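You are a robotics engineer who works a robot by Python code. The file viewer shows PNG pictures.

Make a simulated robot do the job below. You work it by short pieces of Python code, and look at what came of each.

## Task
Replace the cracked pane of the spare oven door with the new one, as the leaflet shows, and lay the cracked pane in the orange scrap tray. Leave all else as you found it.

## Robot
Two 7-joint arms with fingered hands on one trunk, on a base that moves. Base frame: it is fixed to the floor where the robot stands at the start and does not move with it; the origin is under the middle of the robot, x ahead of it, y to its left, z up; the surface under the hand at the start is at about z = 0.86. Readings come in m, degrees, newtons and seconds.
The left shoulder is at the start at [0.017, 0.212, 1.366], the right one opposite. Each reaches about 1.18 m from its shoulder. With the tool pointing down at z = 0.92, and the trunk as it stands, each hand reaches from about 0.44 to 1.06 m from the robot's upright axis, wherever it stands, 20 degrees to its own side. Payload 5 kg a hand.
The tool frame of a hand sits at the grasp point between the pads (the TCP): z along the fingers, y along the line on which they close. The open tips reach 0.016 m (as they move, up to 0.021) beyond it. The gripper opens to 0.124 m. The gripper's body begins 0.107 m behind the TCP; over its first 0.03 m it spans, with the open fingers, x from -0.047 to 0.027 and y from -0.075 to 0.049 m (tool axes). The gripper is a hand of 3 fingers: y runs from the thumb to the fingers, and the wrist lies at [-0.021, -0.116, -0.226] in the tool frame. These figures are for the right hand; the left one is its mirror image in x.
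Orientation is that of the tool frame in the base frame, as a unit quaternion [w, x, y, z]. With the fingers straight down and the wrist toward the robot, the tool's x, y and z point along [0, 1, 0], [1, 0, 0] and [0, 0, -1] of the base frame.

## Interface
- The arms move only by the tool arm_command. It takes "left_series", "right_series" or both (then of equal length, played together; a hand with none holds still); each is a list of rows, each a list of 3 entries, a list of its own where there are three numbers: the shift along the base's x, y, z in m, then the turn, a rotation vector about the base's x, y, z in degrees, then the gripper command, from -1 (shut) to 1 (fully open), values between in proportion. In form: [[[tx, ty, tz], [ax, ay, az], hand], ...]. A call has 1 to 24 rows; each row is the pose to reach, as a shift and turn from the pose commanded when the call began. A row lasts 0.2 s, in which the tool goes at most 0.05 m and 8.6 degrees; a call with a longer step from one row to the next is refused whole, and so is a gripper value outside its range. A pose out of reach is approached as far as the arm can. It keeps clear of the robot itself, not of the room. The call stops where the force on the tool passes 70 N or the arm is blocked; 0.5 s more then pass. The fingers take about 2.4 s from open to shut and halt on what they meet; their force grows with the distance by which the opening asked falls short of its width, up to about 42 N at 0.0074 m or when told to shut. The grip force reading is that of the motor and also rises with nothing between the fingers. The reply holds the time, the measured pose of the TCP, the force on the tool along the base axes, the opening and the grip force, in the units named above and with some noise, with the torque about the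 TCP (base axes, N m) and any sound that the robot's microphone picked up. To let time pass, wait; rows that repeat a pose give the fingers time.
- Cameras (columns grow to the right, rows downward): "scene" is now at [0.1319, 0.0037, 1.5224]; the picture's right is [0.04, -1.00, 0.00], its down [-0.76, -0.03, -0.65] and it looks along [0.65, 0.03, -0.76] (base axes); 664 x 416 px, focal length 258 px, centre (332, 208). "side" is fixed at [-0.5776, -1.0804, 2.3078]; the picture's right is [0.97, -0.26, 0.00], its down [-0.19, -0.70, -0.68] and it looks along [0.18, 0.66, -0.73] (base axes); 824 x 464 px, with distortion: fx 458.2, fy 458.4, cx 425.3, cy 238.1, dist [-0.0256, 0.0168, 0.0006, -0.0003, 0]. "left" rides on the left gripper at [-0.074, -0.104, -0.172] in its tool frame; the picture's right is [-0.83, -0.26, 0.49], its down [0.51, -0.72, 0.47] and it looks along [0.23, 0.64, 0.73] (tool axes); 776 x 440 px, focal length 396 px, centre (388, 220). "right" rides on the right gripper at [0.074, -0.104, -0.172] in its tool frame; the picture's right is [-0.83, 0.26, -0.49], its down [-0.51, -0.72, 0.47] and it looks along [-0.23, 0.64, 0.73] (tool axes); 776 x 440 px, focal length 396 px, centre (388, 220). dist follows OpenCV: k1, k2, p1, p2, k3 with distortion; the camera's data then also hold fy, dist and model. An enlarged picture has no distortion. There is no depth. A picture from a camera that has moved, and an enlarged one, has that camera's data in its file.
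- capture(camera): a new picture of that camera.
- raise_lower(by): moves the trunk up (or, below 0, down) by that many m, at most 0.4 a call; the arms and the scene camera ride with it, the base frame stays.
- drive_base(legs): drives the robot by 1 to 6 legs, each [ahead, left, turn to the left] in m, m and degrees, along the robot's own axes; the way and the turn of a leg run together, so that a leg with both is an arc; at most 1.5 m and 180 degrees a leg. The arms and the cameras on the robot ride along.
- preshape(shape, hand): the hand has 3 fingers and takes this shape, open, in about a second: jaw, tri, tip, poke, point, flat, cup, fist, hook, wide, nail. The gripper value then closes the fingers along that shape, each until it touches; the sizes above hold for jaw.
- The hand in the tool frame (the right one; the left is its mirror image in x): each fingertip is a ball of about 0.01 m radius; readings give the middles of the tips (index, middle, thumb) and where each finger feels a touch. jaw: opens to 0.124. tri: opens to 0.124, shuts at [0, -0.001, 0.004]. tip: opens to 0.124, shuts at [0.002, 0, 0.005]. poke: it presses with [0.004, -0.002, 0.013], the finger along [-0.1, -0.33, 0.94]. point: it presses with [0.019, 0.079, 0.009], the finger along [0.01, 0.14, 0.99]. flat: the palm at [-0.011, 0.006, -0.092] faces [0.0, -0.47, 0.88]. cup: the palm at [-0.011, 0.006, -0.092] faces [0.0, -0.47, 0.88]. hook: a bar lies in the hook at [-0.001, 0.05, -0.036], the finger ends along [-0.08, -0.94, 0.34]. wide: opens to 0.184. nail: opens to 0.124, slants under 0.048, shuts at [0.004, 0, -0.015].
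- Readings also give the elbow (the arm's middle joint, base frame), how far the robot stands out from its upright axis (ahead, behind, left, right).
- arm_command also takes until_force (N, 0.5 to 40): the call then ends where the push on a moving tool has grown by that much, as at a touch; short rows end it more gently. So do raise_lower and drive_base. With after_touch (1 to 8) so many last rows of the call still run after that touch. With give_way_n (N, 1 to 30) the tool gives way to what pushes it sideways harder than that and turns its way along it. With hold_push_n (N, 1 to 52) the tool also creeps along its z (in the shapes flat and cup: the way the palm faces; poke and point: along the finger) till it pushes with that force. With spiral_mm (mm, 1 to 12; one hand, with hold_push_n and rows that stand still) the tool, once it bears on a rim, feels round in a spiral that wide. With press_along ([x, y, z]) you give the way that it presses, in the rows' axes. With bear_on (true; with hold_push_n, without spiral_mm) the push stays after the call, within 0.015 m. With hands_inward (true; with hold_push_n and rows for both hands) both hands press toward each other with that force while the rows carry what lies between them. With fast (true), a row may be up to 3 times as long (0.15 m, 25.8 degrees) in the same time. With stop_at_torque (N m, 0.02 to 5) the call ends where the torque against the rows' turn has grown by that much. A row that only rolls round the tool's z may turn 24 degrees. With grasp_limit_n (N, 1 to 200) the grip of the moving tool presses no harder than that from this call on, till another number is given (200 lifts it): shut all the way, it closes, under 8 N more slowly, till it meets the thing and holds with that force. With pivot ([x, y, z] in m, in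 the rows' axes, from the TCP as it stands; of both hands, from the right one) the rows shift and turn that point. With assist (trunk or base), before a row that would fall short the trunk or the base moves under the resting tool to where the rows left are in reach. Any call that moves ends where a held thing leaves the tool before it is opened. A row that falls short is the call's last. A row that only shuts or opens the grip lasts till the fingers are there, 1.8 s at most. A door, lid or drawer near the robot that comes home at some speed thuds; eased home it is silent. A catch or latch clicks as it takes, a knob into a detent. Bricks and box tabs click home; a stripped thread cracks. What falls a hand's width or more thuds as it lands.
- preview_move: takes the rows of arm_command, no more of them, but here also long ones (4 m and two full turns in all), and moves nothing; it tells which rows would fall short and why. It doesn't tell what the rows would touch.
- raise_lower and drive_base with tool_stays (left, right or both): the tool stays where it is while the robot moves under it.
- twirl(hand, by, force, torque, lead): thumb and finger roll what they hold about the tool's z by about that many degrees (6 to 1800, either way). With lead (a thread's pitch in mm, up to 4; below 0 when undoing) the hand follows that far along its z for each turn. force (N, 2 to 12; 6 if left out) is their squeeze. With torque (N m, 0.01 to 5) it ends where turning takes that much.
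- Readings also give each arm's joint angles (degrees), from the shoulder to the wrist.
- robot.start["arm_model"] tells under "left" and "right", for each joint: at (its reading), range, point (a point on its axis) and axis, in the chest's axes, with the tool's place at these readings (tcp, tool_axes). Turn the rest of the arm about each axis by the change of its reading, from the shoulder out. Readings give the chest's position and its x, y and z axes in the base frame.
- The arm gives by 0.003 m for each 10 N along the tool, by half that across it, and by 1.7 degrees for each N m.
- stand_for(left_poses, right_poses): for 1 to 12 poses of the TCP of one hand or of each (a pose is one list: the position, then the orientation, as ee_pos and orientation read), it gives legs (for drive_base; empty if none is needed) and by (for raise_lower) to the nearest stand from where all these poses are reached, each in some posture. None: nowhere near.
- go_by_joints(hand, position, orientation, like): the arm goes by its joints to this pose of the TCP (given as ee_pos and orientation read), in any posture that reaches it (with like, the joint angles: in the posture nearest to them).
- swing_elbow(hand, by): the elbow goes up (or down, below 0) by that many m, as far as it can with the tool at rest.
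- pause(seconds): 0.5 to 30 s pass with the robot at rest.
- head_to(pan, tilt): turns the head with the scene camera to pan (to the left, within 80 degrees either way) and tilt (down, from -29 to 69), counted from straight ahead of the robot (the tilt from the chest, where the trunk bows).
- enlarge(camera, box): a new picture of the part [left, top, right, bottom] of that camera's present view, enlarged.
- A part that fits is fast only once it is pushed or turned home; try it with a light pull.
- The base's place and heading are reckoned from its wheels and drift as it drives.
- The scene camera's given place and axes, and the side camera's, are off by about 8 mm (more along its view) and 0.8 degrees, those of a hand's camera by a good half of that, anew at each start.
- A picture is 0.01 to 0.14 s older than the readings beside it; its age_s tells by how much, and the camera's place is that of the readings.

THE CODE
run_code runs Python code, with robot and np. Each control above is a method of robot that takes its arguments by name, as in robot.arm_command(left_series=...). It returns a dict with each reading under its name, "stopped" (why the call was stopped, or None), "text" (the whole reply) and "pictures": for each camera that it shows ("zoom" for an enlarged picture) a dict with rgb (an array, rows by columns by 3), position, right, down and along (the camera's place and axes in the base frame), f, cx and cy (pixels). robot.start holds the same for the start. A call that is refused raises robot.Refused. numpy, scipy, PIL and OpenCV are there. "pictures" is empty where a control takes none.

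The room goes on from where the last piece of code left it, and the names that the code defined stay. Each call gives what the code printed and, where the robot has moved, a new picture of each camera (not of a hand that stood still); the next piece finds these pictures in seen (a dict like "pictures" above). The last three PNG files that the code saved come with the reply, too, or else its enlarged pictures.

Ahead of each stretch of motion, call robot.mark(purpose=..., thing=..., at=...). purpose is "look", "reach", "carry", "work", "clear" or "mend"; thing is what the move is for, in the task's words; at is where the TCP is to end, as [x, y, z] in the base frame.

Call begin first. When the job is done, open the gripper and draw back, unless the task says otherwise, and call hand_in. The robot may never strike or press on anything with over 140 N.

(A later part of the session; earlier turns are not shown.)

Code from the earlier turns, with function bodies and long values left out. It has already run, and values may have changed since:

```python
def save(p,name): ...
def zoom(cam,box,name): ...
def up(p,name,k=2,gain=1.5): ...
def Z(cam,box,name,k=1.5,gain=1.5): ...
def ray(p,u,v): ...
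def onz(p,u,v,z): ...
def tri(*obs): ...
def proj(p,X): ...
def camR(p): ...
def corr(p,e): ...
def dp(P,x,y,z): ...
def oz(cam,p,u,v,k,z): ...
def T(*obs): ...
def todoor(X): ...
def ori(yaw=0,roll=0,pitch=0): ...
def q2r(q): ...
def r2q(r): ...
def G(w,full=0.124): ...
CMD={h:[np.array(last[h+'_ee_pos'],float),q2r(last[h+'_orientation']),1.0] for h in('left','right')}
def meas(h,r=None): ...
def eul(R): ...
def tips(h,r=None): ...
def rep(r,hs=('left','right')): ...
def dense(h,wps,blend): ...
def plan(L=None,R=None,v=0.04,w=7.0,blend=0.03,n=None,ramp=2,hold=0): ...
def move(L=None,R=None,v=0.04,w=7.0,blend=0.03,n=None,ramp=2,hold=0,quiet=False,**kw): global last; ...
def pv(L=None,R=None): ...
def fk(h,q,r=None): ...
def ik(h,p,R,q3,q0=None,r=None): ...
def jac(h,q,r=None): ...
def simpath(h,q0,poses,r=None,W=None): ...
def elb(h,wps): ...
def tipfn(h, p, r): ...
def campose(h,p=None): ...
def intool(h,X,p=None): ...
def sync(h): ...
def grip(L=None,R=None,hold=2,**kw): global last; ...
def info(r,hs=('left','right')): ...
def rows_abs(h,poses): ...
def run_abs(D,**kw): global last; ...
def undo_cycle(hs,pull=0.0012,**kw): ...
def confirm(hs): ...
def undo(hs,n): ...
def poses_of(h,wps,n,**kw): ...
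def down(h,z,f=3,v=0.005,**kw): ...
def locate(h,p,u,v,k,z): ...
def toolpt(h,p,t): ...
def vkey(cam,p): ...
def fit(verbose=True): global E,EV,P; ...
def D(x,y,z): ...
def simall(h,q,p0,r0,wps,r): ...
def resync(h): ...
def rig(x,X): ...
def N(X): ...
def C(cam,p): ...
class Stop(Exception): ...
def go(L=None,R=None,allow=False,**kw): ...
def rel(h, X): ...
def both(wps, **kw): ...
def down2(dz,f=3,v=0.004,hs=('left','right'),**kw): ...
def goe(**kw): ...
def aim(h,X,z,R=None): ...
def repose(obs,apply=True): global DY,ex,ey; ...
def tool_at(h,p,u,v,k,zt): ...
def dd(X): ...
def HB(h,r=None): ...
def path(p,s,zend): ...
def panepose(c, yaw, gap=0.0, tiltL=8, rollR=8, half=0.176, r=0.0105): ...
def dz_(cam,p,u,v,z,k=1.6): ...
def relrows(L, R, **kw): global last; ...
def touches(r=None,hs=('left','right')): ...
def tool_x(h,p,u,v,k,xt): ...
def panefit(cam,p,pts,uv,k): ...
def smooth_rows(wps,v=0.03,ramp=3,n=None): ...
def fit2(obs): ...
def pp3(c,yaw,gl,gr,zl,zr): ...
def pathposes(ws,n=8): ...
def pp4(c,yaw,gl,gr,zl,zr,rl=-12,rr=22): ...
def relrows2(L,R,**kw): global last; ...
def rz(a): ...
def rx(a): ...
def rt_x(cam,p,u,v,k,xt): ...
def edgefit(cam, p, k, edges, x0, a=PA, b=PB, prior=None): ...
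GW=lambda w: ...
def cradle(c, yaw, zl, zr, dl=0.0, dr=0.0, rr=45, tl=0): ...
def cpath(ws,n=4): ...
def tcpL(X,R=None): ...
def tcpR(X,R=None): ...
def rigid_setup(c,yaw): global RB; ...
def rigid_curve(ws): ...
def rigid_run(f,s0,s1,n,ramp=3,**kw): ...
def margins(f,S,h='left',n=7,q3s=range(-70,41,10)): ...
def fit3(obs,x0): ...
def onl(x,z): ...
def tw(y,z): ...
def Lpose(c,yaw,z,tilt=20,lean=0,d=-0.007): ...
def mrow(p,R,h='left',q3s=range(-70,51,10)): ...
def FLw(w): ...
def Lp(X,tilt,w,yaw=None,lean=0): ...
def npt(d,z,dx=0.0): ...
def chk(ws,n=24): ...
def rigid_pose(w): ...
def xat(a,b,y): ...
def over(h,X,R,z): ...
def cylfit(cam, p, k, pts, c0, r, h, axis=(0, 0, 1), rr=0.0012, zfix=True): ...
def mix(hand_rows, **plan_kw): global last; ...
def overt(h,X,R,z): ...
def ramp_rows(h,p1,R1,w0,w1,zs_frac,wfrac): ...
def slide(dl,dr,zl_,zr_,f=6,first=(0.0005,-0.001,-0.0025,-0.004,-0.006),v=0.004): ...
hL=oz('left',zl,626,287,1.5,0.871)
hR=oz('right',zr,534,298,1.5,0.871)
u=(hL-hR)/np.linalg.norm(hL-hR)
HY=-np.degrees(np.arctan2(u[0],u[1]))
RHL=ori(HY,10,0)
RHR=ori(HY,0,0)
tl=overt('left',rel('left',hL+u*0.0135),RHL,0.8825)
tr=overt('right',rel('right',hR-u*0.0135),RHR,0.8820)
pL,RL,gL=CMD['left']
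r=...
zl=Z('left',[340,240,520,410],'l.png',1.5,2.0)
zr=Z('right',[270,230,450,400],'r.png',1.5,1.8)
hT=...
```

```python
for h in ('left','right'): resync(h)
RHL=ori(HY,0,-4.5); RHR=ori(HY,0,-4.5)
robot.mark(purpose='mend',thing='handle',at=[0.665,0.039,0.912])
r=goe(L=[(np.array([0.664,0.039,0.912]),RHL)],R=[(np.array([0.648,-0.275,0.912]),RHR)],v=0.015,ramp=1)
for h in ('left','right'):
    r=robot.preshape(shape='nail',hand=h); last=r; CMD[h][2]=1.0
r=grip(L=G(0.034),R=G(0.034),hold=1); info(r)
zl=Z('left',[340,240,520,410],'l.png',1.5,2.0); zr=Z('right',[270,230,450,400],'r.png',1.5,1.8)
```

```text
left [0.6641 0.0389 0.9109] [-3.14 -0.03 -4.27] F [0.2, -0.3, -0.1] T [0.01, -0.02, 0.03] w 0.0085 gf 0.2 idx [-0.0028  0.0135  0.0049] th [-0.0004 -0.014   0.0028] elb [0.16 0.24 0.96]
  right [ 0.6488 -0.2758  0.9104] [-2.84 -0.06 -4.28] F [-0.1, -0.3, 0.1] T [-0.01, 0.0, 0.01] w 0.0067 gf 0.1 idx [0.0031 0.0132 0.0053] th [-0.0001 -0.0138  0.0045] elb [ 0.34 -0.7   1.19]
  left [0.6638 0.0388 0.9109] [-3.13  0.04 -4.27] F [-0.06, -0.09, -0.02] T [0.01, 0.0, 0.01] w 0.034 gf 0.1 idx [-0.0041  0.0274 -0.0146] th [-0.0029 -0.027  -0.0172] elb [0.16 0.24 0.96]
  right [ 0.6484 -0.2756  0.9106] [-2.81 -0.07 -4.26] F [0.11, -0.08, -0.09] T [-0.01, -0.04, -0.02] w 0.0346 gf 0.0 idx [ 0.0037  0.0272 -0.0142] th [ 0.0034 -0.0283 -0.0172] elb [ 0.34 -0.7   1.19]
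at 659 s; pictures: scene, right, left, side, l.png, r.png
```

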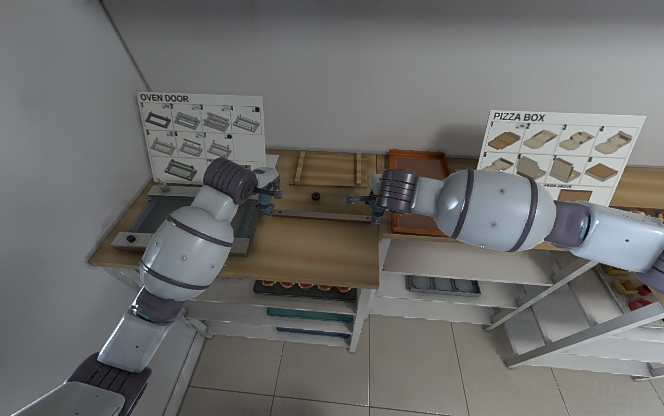

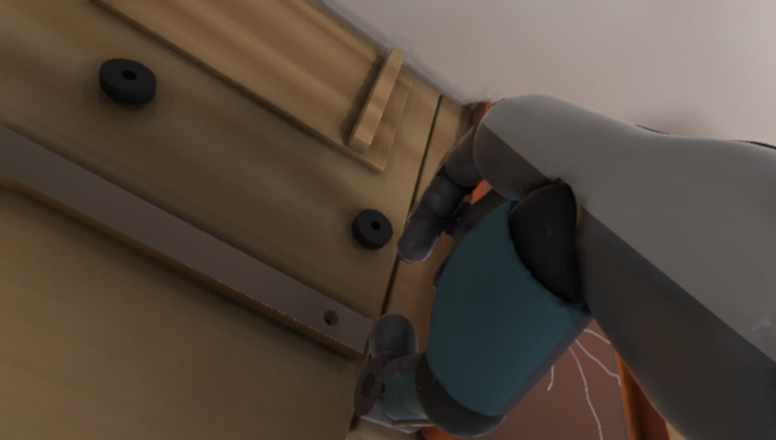

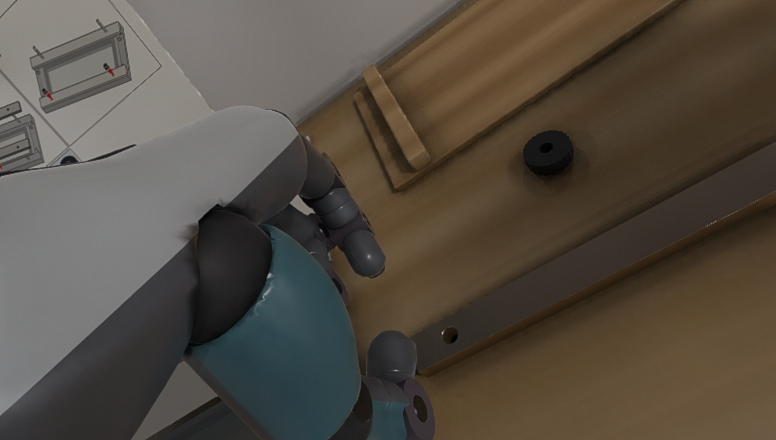

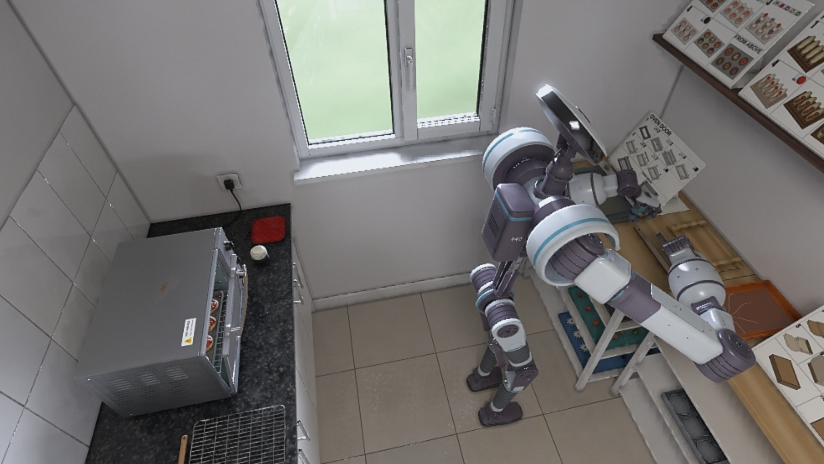

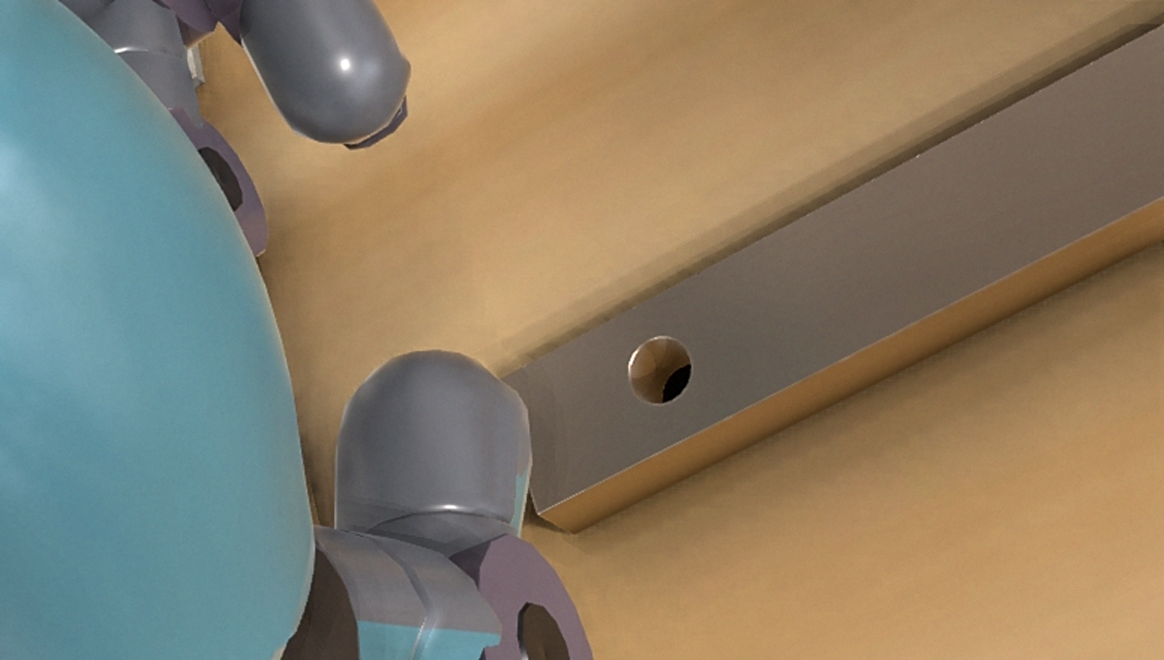

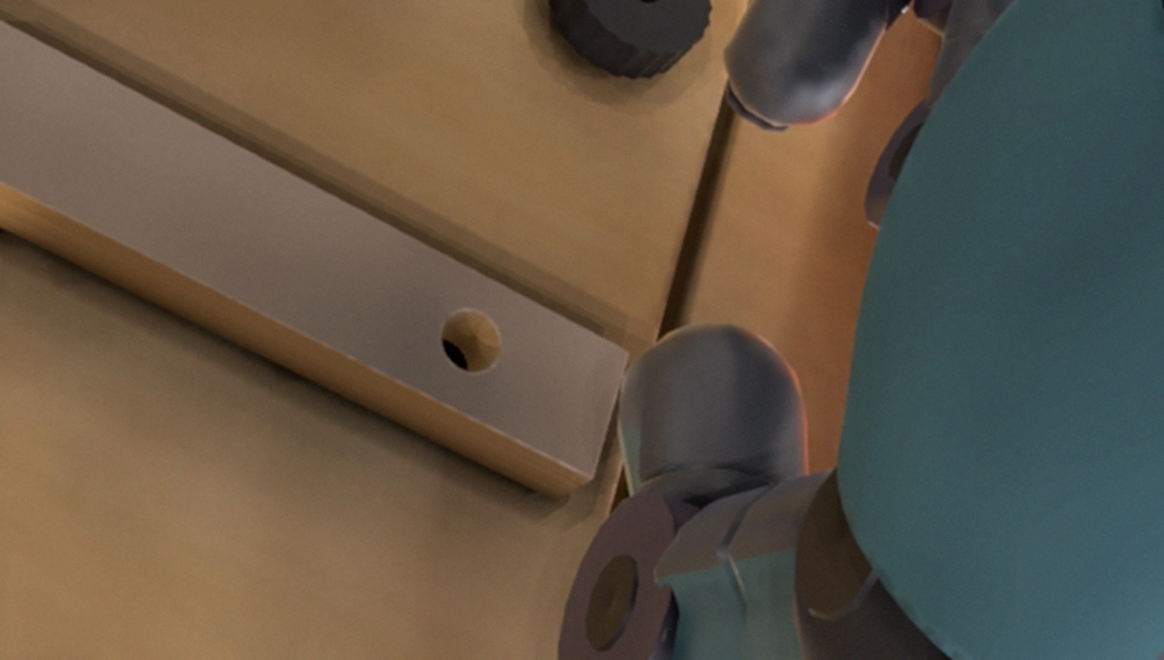

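```python
hL=oz('left',zl,660,370,1.5,0.871); hR=oz('right',zr,472,340,1.5,0.871); u=(hL-hR)/np.linalg.norm(hL-hR); HY=-np.degrees(np.arctan2(u[0],u[1])); print(hL,hR,np.linalg.norm(hL-hR),HY)
RHL=ori(HY,0,-4.5); RHR=ori(HY,0,-4.5)
tl=over('left',rel('left',hL+u*0.012),RHL,0.862); tr=over('right',rel('right',hR-u*0.012),RHR,0.862)
robot.mark(purpose='reach',thing='handle',at=[tl[0],tl[1],0.855])
r=goe(L=[(tl+[0,0,0.02],RHL),(tl,RHL)],R=[(tr+[0,0,0.02],RHR),(tr,RHR)],v=[0.016,0.009],ramp=1,blend=0.005)
r=down2(0.011,f=2.5,v=0.002); touches()
r=grip(L=G(0.005),R=G(0.005),hold_push_n=2,grasp_limit_n=13); info(r); touches()
for h in ('left','right'): CMD[h][0][2]=campose(h)[0][2]
zl=Z('left',[340,240,520,410],'l.png',1.5,2.0); zr=Z('right',[270,230,450,400],'r.png',1.5,1.8)
```

```text
[0.6582 0.0226 0.871 ] [ 0.6447 -0.2573  0.871 ] 0.2802253735834783 -2.7613221594313244
  left [0.6624 0.0377 0.8611] [-2.67  0.09 -4.66] F [0.7, 0.2, -0.5] T [0.0, 0.0, 0.01] w 0.034 gf 0.1 idx [-0.0041  0.0274 -0.0146] th [-0.003  -0.0287 -0.0162] elb [0.14 0.23 0.95]
  right [ 0.6458 -0.2728  0.8614] [-2.89 -0.01 -4.28] F [-0.2, 0.0, -0.1] T [0.01, 0.02, 0.01] w 0.0346 gf 0.1 idx [ 0.0037  0.0272 -0.0142] th [ 0.0034 -0.0283 -0.0172] elb [ 0.34 -0.69  1.16]
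down: stopped in row 5 (left hand): the force on the tool changed by as much as w
  left [0.6625 0.0384 0.8554] [-2.6   0.17 -4.68] F [-0.1, -0.8, 0.5] T [-0.01, 0.0, 0.01] w 0.034 gf 0.1 idx [-0.0041  0.0274 -0.0146] th [-0.0038 -0.0268 -0.0165] elb [0.13 0.23 0.95]
  right [ 0.6449 -0.2734  0.8551] [-2.73 -0.16 -4.11] F [0.4, -1.1, 1.6] T [0.01, 0.04, -0.01] w 0.0337 gf 0.0 idx [ 0.0037  0.0272 -0.0142] th [ 0.0031 -0.0274 -0.016 ] elb [ 0.34 -0.68  1.16]
   > left_touch: [-, -, [-0.0033, -0.0284, -0.0055]]
   > right_touch: [-, -, [0.0036, -0.0277, -0.0059]]
   left touch [0.6333 0.0357 0.8599] offset [ -0.7   0.6 -11.1] elev -85.4
   right touch [ 0.6183 -0.267   0.8603] offset [  0.5   0.5 -10.1] elev -86.4
  left [0.6624 0.0386 0.8552] [-2.52  0.13 -4.67] F [0.92, 0.71, 3.1] T [-0.03, 0.06, 0.04] w 0.0156 gf 13.0 idx [-0.0053  0.0156 -0.0139] th [-0.0027 -0.0213 -0.0175] elb [0.13 0.23 0.95]
  right [ 0.6452 -0.2727  0.8552] [-3.05  0.07 -4.14] F [-0.43, -1.36, 3.22] T [0.04, 0.03, -0.09] w 0.0156 gf 13.1 idx [ 0.0062  0.016  -0.0137] th [ 0.003  -0.0208 -0.0173] elb [ 0.34 -0.68  1.16]
   > left_touch: [[-0.0052, 0.0086, -0.015], -, [-0.001, -0.0137, -0.0117]]
   > right_touch: [[0.0061, 0.0096, -0.0149], -, [0.0016, -0.0133, -0.0138]]
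   left touch [0.6693 0.0324 0.8721] offset [-7.1  0.4  0.5] elev 4.4
   left touch [0.6475 0.0375 0.8671] offset [ 8.1  1.4 -5.2] elev -32.2
   right touch [ 0.6536 -0.2665  0.8712] offset [-6.5  0.2  0.7] elev 6.3
   right touch [ 0.6307 -0.2699  0.8684] offset [ 7.7 -1.8 -2.9] elev -20.4
at 664 s; pictures: scene, right, left, side, l.png, r.png
```

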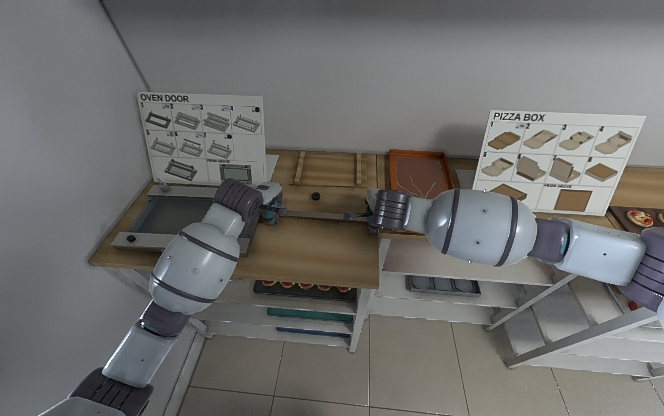

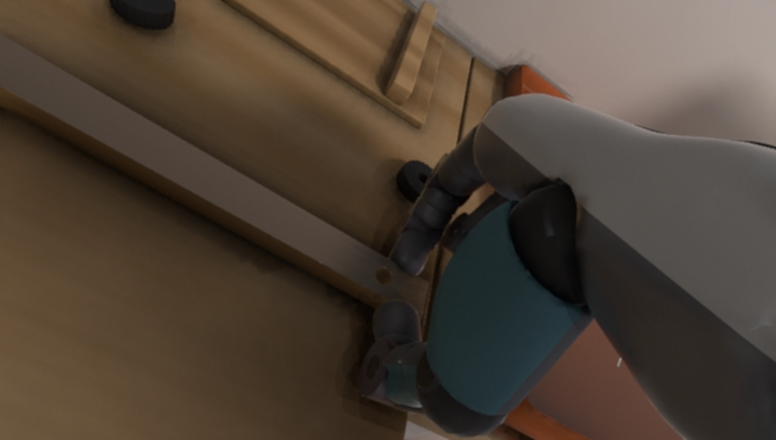

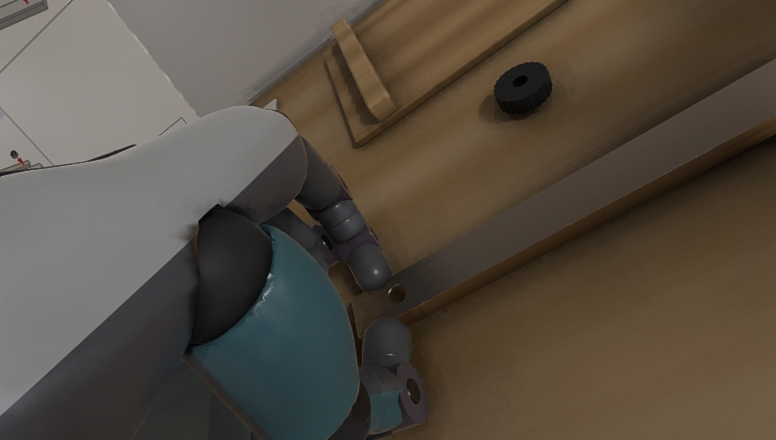

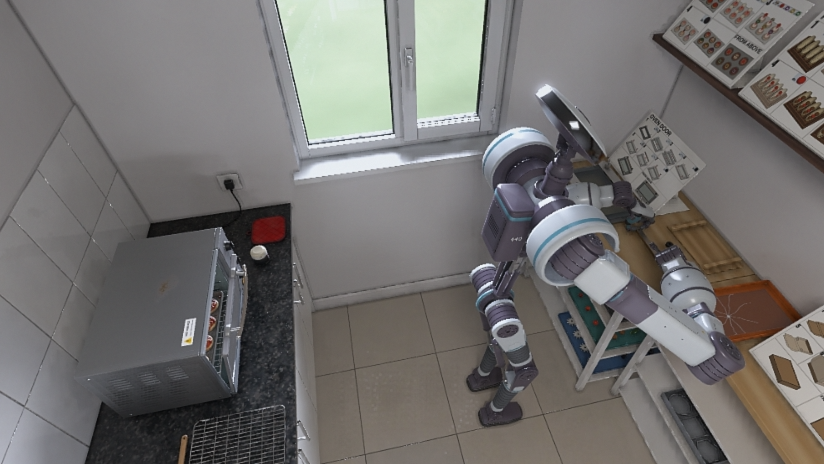

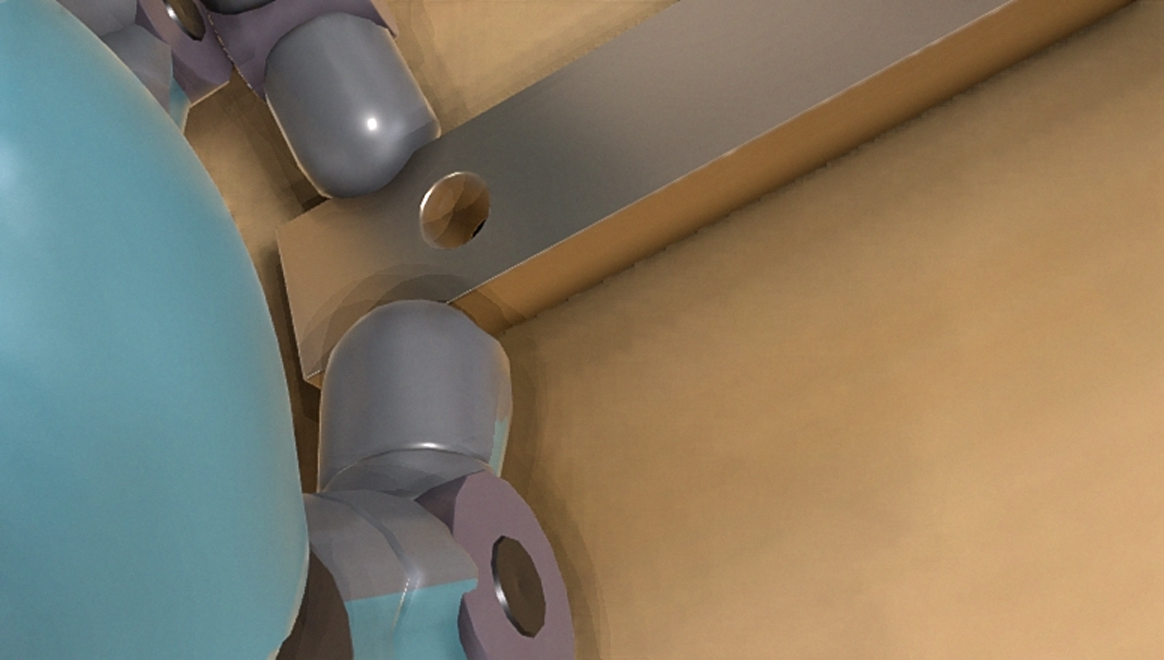

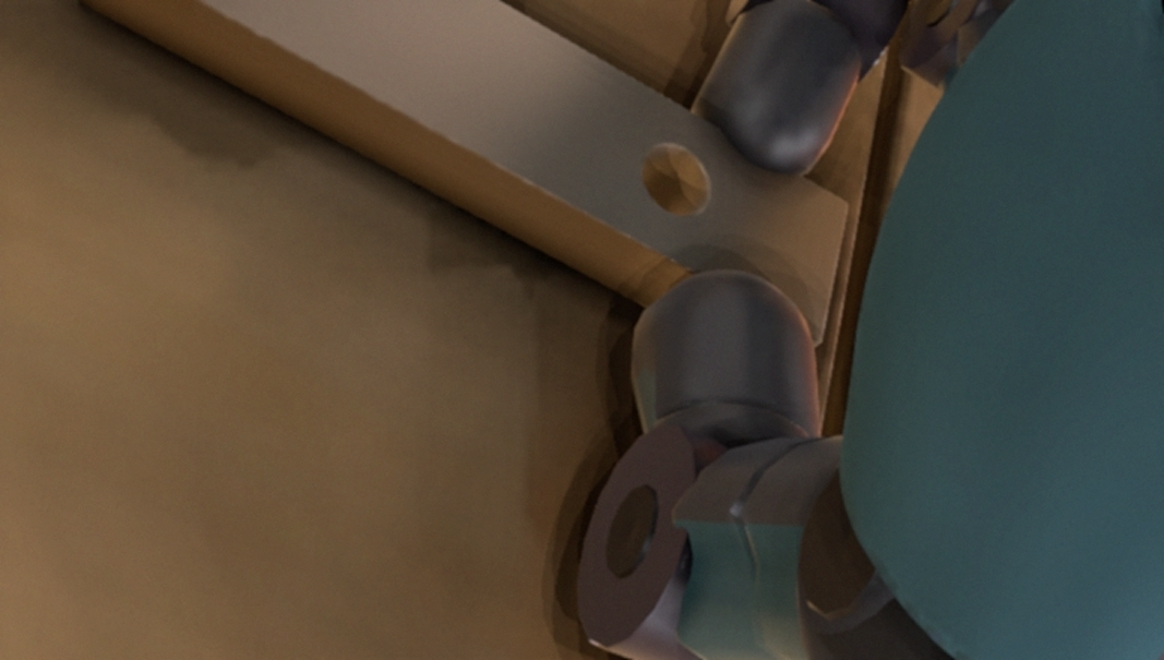

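```python
hT={'left':intool('left',oz('left',zl,455,210,1.5,0.871),zl),'right':intool('right',oz('right',zr,676,179,1.5,0.871),zr)}; print(hT)
robot.mark(purpose='carry',thing='handle',at=(CMD['left'][0]+[0,0,0.02]).tolist())
r=both([(0,0,0.02)],v=0.006,ramp=1,hold=1,allow=True); touches()
zl=Z('left',[340,240,520,410],'l.png',1.5,2.0); zr=Z('right',[270,230,450,400],'r.png',1.5,1.8)
```

```text
{'left': array([-0.0148, -0.0009, -0.0159]), 'right': array([ 0.0158, -0.0014, -0.016 ])}
  left [0.662  0.0391 0.8742] [-2.56  0.12 -4.72] F [0.5, 0.7, -0.4] T [-0.06, -0.02, 0.04] w 0.0149 gf 13.4 idx [-0.0053  0.0156 -0.0139] th [-0.0027 -0.0213 -0.0175] elb [0.14 0.23 0.95]
  right [ 0.6446 -0.2731  0.8762] [-2.93 -0.01 -4.3 ] F [0.1, -1.3, -0.6] T [0.02, -0.01, -0.05] w 0.0148 gf 13.2 idx [ 0.0062  0.016  -0.0137] th [ 0.003  -0.0208 -0.0173] elb [ 0.34 -0.69  1.16]
   > left_touch: [[-0.0047, 0.0091, -0.0143], -, [-0.0015, -0.0124, -0.0136]]
   > right_touch: [[0.0063, 0.0085, -0.0156], -, [0.0021, -0.013, -0.0148]]
   left touch [0.668  0.0344 0.889 ] offset [-6.5  0.9 -0.1] elev -1.2
   left touch [0.6468 0.0386 0.8865] offset [ 9.2  0.8 -3.2] elev -18.8
   right touch [ 0.6545 -0.266   0.8913] offset [-7.6  0.5  1.3] elev 9.8
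   right touch [ 0.6329 -0.2691  0.8889] offset [ 7.9 -1.3 -1.9] elev -13.3
at 666 s; pictures: scene, right, left, side, l.png, r.png
```

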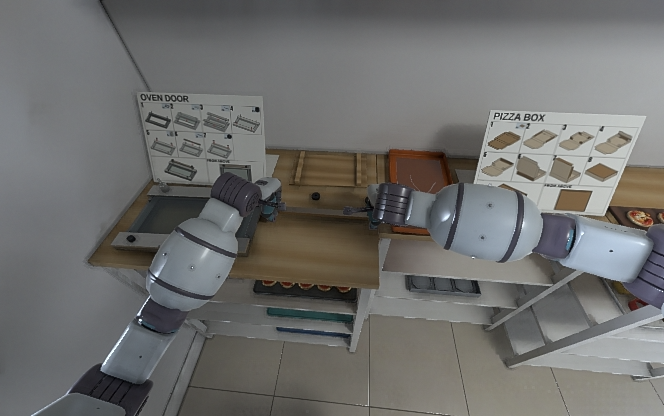

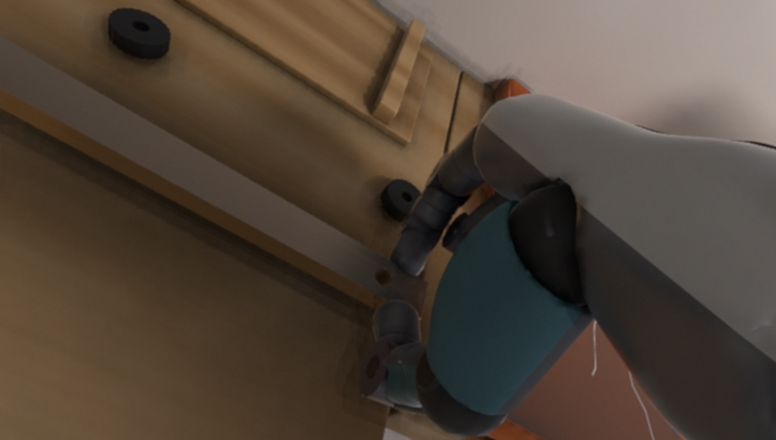

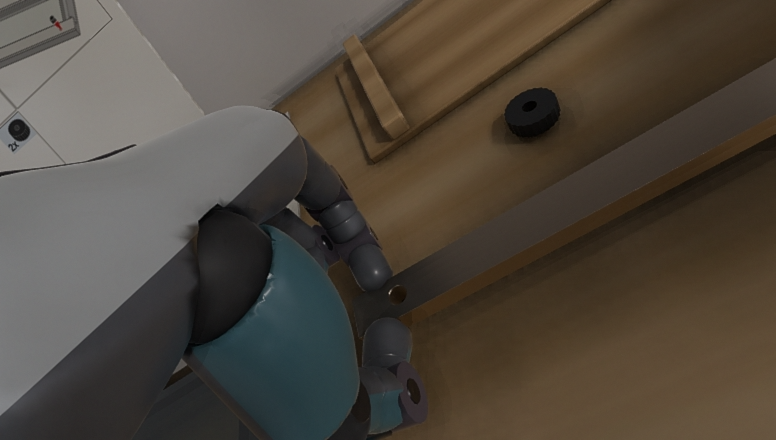

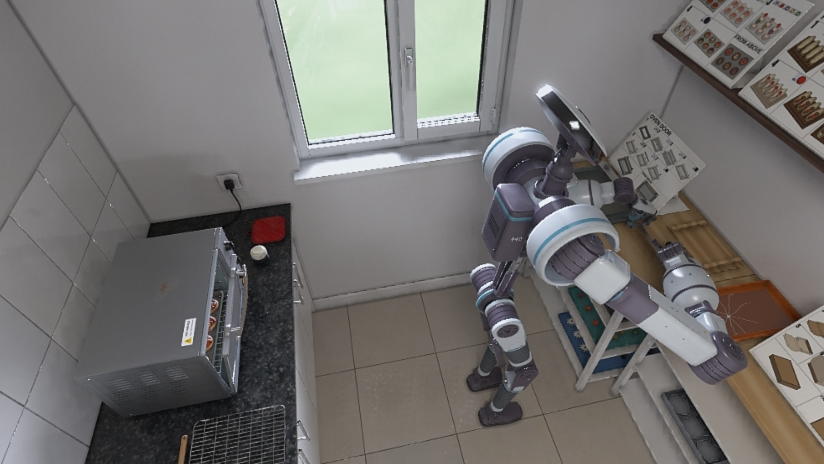

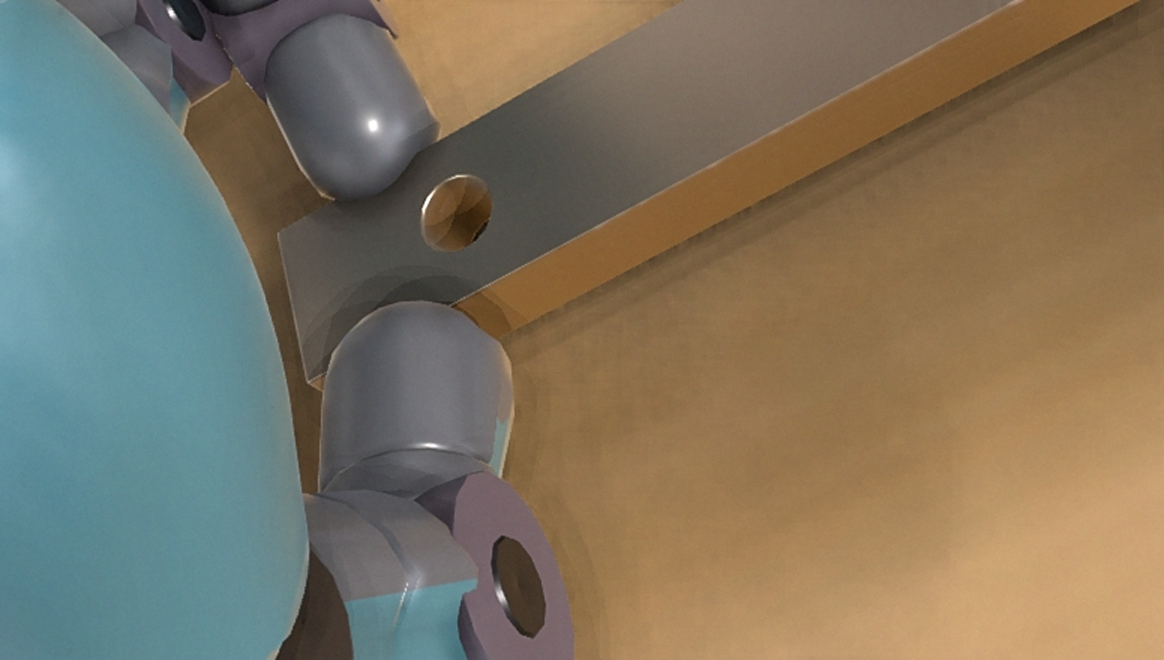

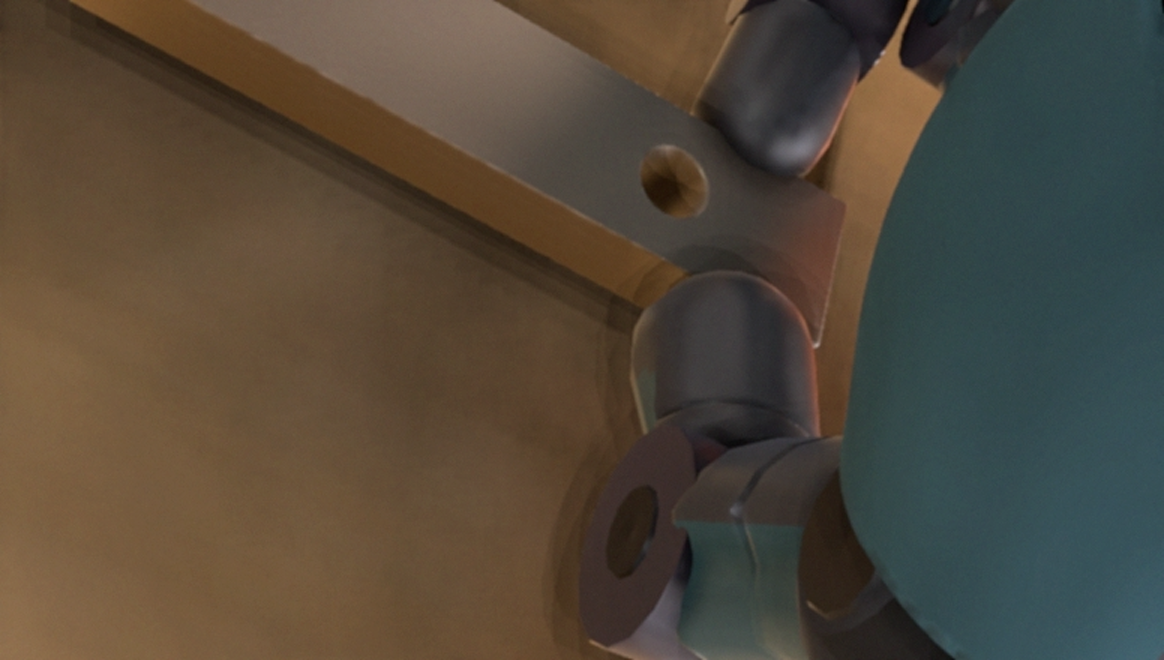

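```python
STL=np.array([0.7243,0.4218,0.942]); STR=np.array([0.7178,0.1418,0.942])
pL,RL,gL=CMD['left']; pR,RR,gR=CMD['right']
A=pL+RL.apply(hT['left']); B=pR+RR.apply(hT['right']); c0=(A+B)/2; y0=-np.degrees(np.arctan2(A[0]-B[0],A[1]-B[1])); y1=-1.33
def hp(c,yaw,dz):
    Q=rz(yaw-y0); c=np.array([c[0],c[1],c0[2]+dz])
    return [(c+Q.apply(p-c0),Q*Rr,g) for p,Rr,g in ((pL,RL,gL),(pR,RR,gR))]
c1=(STL+STR)/2-[0.032,0,0]; dz=0.948-pL[2]
W=[hp(c0+[0.002,0.006,0],y0,0.03),hp(c0+(c1-c0)*0.25,y0+0.4,dz+0.004),hp(c0+(c1-c0)*0.7,y0+1.0,dz+0.006),hp(c1,y1,dz)]
Lw=[w[0] for w in W]; Rw=[w[1] for w in W]; print(Lw[-1][0],Rw[-1][0]); elb('left',Lw[1:])
robot.mark(purpose='carry',thing='handle',at=Lw[-1][0].tolist())
r=go(L=Lw,R=Rw,v=[0.016,0.026,0.028,0.026],ramp=3,blend=0.02); touches(); print(last['stands out'])
zl=Z('left',[340,220,490,370],'l.png',1.5,2.2); zr=Z('right',[300,205,450,355],'r.png',1.5,2.0)
```

```text
[0.6947 0.4367 0.948 ] [0.6882 0.1259 0.9479]
   left [ 23.  30. -13. 112.  21. -76.  20.] elbow [0.147 0.263 0.97 ] wrist [0.534 0.115 1.129]
   left [ 25.  34.  -9. 112.  27. -78.  18.] elbow [0.152 0.293 0.991] wrist [0.538 0.165 1.168]
   left [ 23.  39.  -3. 106.  35. -73.  11.] elbow [0.137 0.331 1.014] wrist [0.545 0.254 1.169]
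   left [ 23.  43.   1.  99.  42. -69.   4.] elbow [0.13  0.36  1.039] wrist [0.553 0.343 1.17 ]
   left [ 23.  46.   3.  93.  47. -67.  -2.] elbow [0.13  0.374 1.054] wrist [0.557 0.402 1.167]
   left [ 25.  48.   5.  85.  51. -64.  -8.] elbow [0.136 0.386 1.069] wrist [0.562 0.461 1.164]
  left [0.6942 0.4378 0.9464] [-1.04 -0.05 -4.45] F [-0.2, 3.6, -0.7] T [-0.05, -0.01, 0.01] w 0.0146 gf 12.9 idx [-0.0053  0.0156 -0.0139] th [-0.0027 -0.0213 -0.0175] elb [0.14 0.39 1.07]
  right [0.687  0.1254 0.9484] [-1.28 -0.02 -4.51] F [0.1, -1.7, -0.6] T [0.01, -0.01, -0.07] w 0.0146 gf 13.0 idx [ 0.0062  0.016  -0.0137] th [ 0.0035 -0.0209 -0.0171] elb [ 0.45 -0.32  1.17]
   > left_touch: [[-0.0053, 0.0091, -0.0137], -, [-0.0021, -0.0136, -0.014]]
   > right_touch: [[0.0059, 0.0094, -0.0151], -, [0.0031, -0.0131, -0.0142]]
   left touch [0.7027 0.4322 0.9631] offset [-6.5  0.1 -0.7] elev -6.1
   left touch [0.6801 0.4357 0.9616] offset [ 8.   0.5 -2.9] elev -20.0
   right touch [0.6966 0.1322 0.9625] offset [-6.7 -0.1  0.9] elev 7.6
   right touch [0.6741 0.1299 0.9599] offset [ 8.  -0.6 -2.3] elev -16.0
[0.759, 0.26, 0.712, 0.282]
at 670 s; pictures: scene, right, left, side, l.png, r.png
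```

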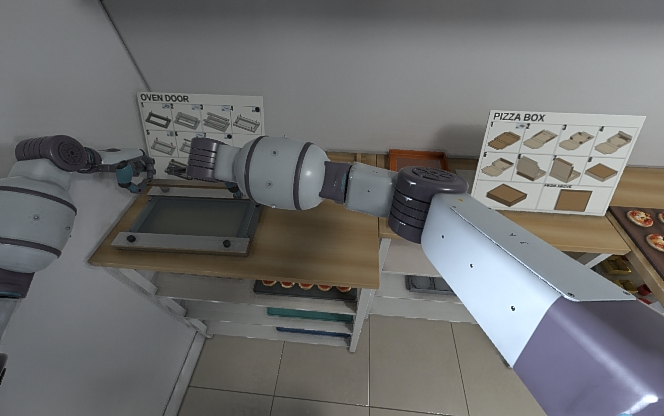

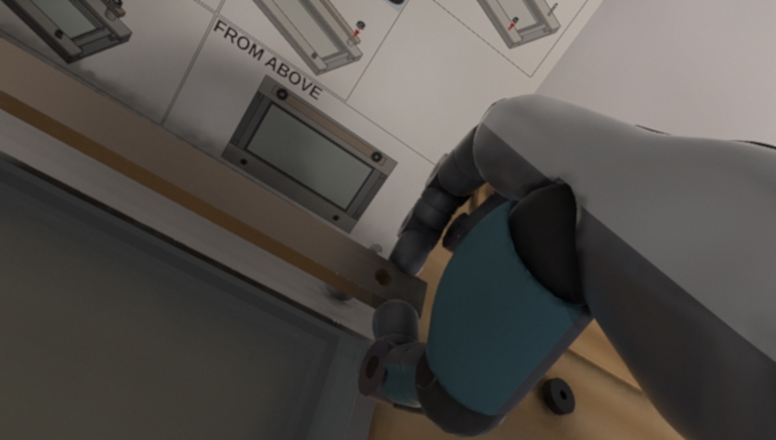

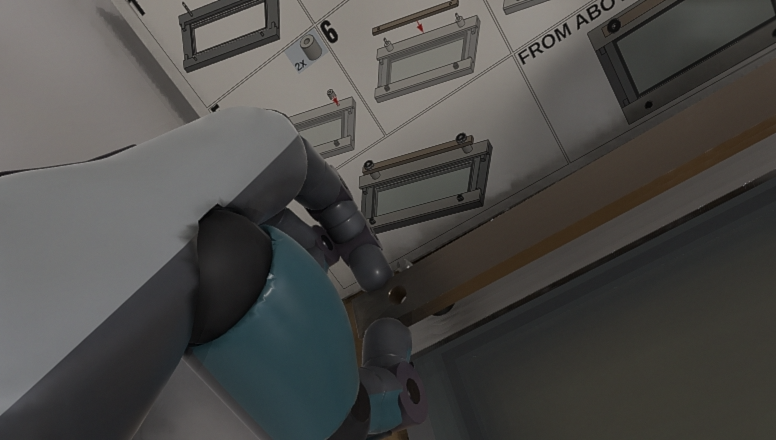

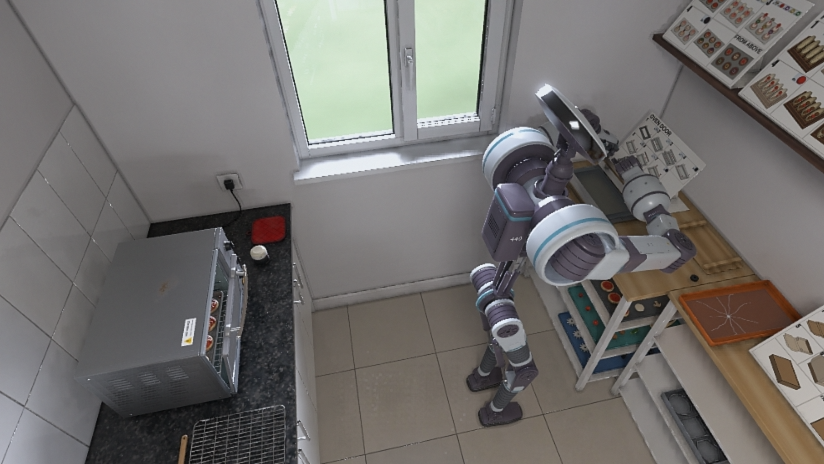

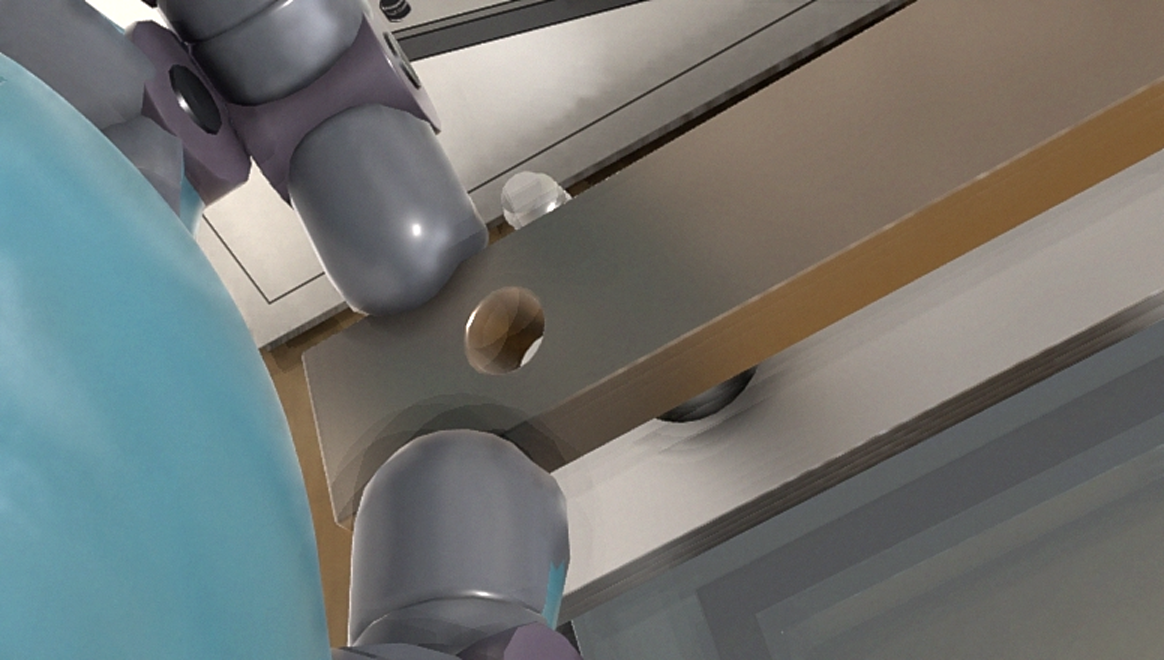

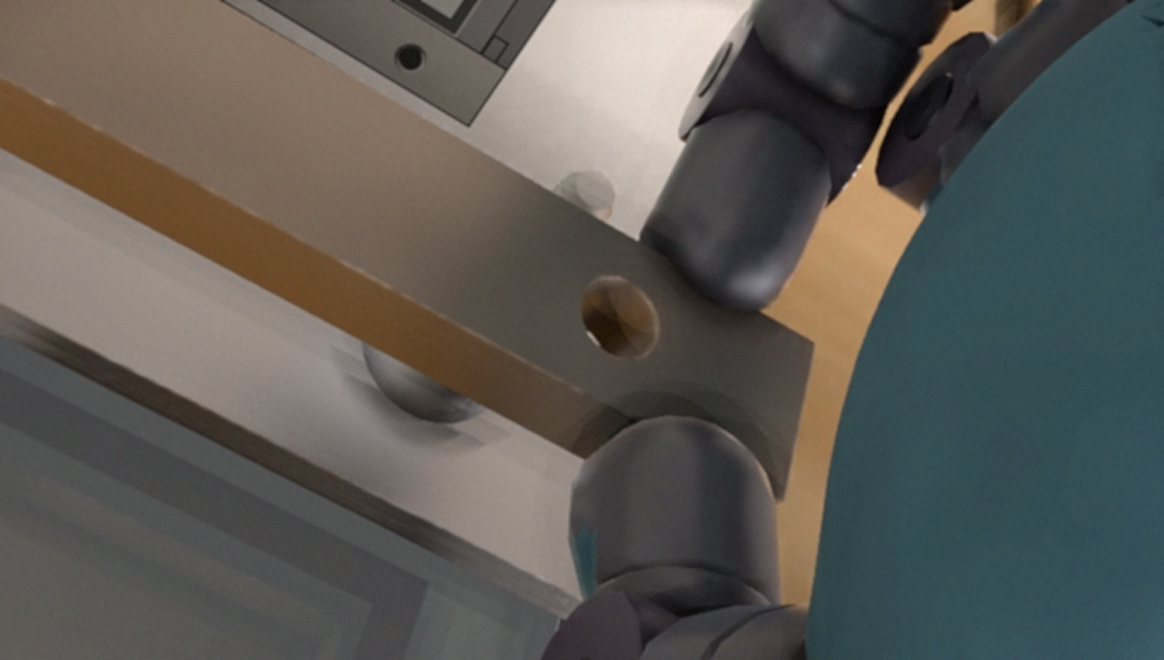

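```python
import inspect
pl=robot.capture(camera='left')['pictures']['left']; pr=robot.capture(camera='right')['pictures']['right']
from PIL import Image
Image.fromarray(np.hstack([pl['rgb'],pr['rgb']])).save('both.png')
zl=Z('left',[345,225,465,325],'zl.png',1.5,1.5)
zr=Z('right',[320,210,440,310],'zr.png',1.5,1.5)
print(zl['rgb'].shape)
```

```text
(440, 776, 3)
at 670 s; pictures: both.png, zl.png, zr.png
```

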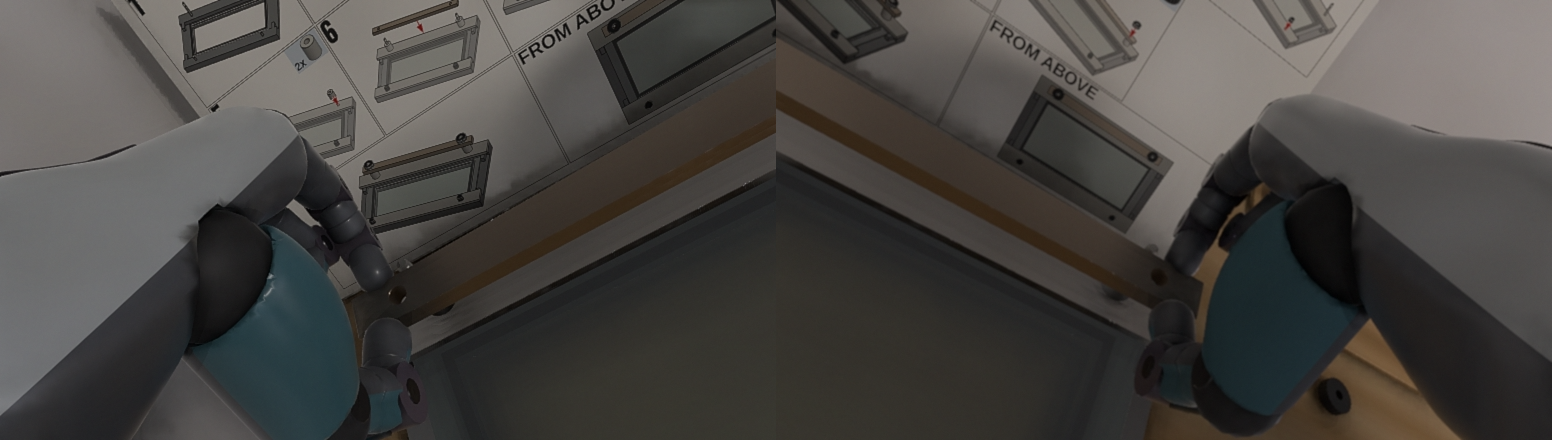

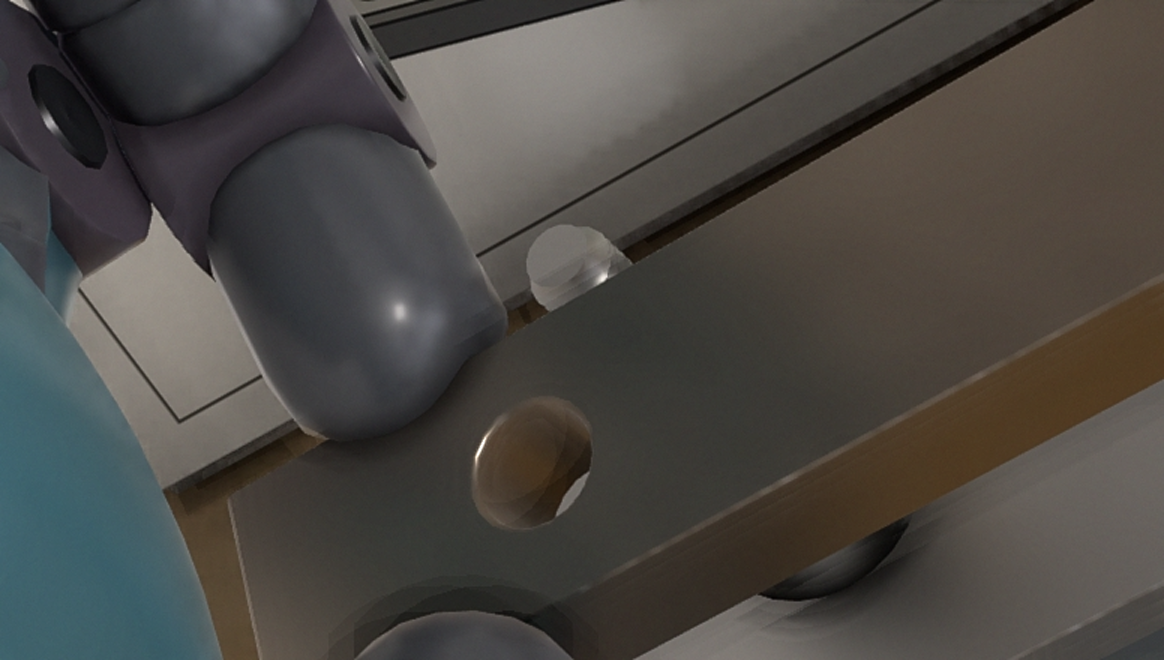

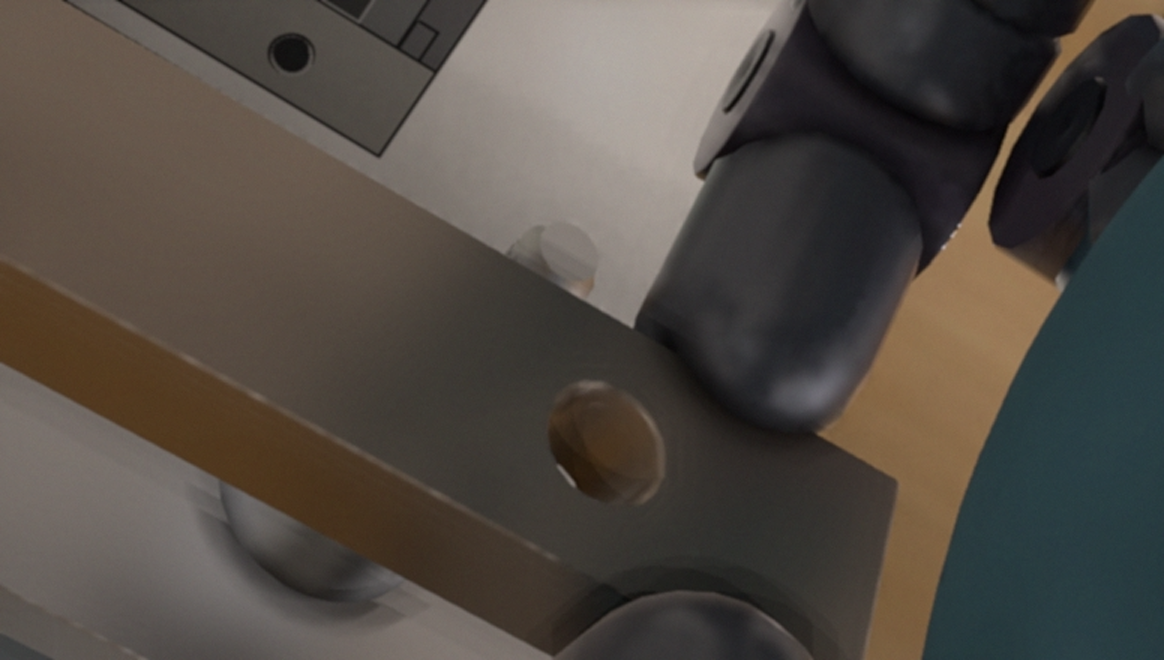

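```python
sl=oz('left',zl,555,254,1.5,0.942); sr=oz('right',zr,569,252,1.5,0.942)
print('studs',sl,sr,np.linalg.norm(sl-sr))
for zt in (-0.014,-0.015,-0.016,-0.017,-0.018):
    tl=tool_at('left',zl,532,463,1.5,zt); tr=tool_at('right',zr,606,443,1.5,zt)
    p,Rt=campose('left',zl); hl=p+Rt.apply(tl); p,Rt=campose('right',zr); hr=p+Rt.apply(tr)
    print(zt,tl,tr,hl.round(4),hr.round(4),np.linalg.norm(hl-hr).round(4),'d',(sl-hl).round(4),(sr-hr).round(4))
for z in (0.940,0.944): print(z,oz('left',zl,555,254,1.5,z),oz('right',zr,569,252,1.5,z))
print(meas('left'),meas('right'),campose('left')[0],campose('right')[0])
```

```text
studs [0.723  0.4231 0.942 ] [0.7177 0.1404 0.942 ] 0.28274967727656203
-0.014 [-0.014  -0.0003 -0.014 ] [ 0.0152 -0.0008 -0.014 ] [0.6925 0.4239 0.9604] [0.6855 0.1407 0.9623] 0.2833 d [ 0.0305 -0.0008 -0.0184] [ 0.0322 -0.0003 -0.0203]
-0.015 [-0.0144 -0.0009 -0.015 ] [ 0.0155 -0.0015 -0.015 ] [0.6918 0.4235 0.9613] [0.6847 0.141  0.9633] 0.2826 d [ 0.0312 -0.0004 -0.0193] [ 0.033  -0.0006 -0.0213]
-0.016 [-0.0147 -0.0015 -0.016 ] [ 0.0159 -0.0022 -0.016 ] [0.6911 0.4232 0.9623] [0.6839 0.1414 0.9642] 0.2819 d [ 0.0319 -0.0001 -0.0203] [ 0.0338 -0.001  -0.0222]
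-0.017 [-0.0151 -0.002  -0.017 ] [ 0.0163 -0.0028 -0.017 ] [0.6906 0.4228 0.9632] [0.6833 0.1418 0.9652] 0.2811 d [ 0.0324  0.0003 -0.0212] [ 0.0344 -0.0014 -0.0232]
-0.018 [-0.0155 -0.0026 -0.018 ] [ 0.0166 -0.0035 -0.018 ] [0.6899 0.4224 0.9642] [0.6825 0.1421 0.9661] 0.2804 d [ 0.0331  0.0007 -0.0222] [ 0.0352 -0.0017 -0.0241]
0.94 [0.7246 0.4237 0.94  ] [0.7194 0.1397 0.94  ]
0.944 [0.7213 0.4224 0.944 ] [0.716  0.1411 0.944 ]
(array([0.6948, 0.4376, 0.9487]), Rotation.from_matrix(array([[ 0.0155,  0.997 ,  0.0763],
                            [ 0.9999, -0.0155, -0.0006],
                            [ 0.0006,  0.0763, -0.9971]]))) (array([0.6882, 0.1265, 0.9467]), Rotation.from_matrix(array([[ 0.024 ,  0.9968,  0.0763],
                            [ 0.9997, -0.024 , -0.0009],
                            [ 0.0009,  0.0763, -0.9971]]))) [0.6942 0.4378 0.9464] [0.687  0.1254 0.9484]
at 670 s; pictures: none, as the robot has not moved
```

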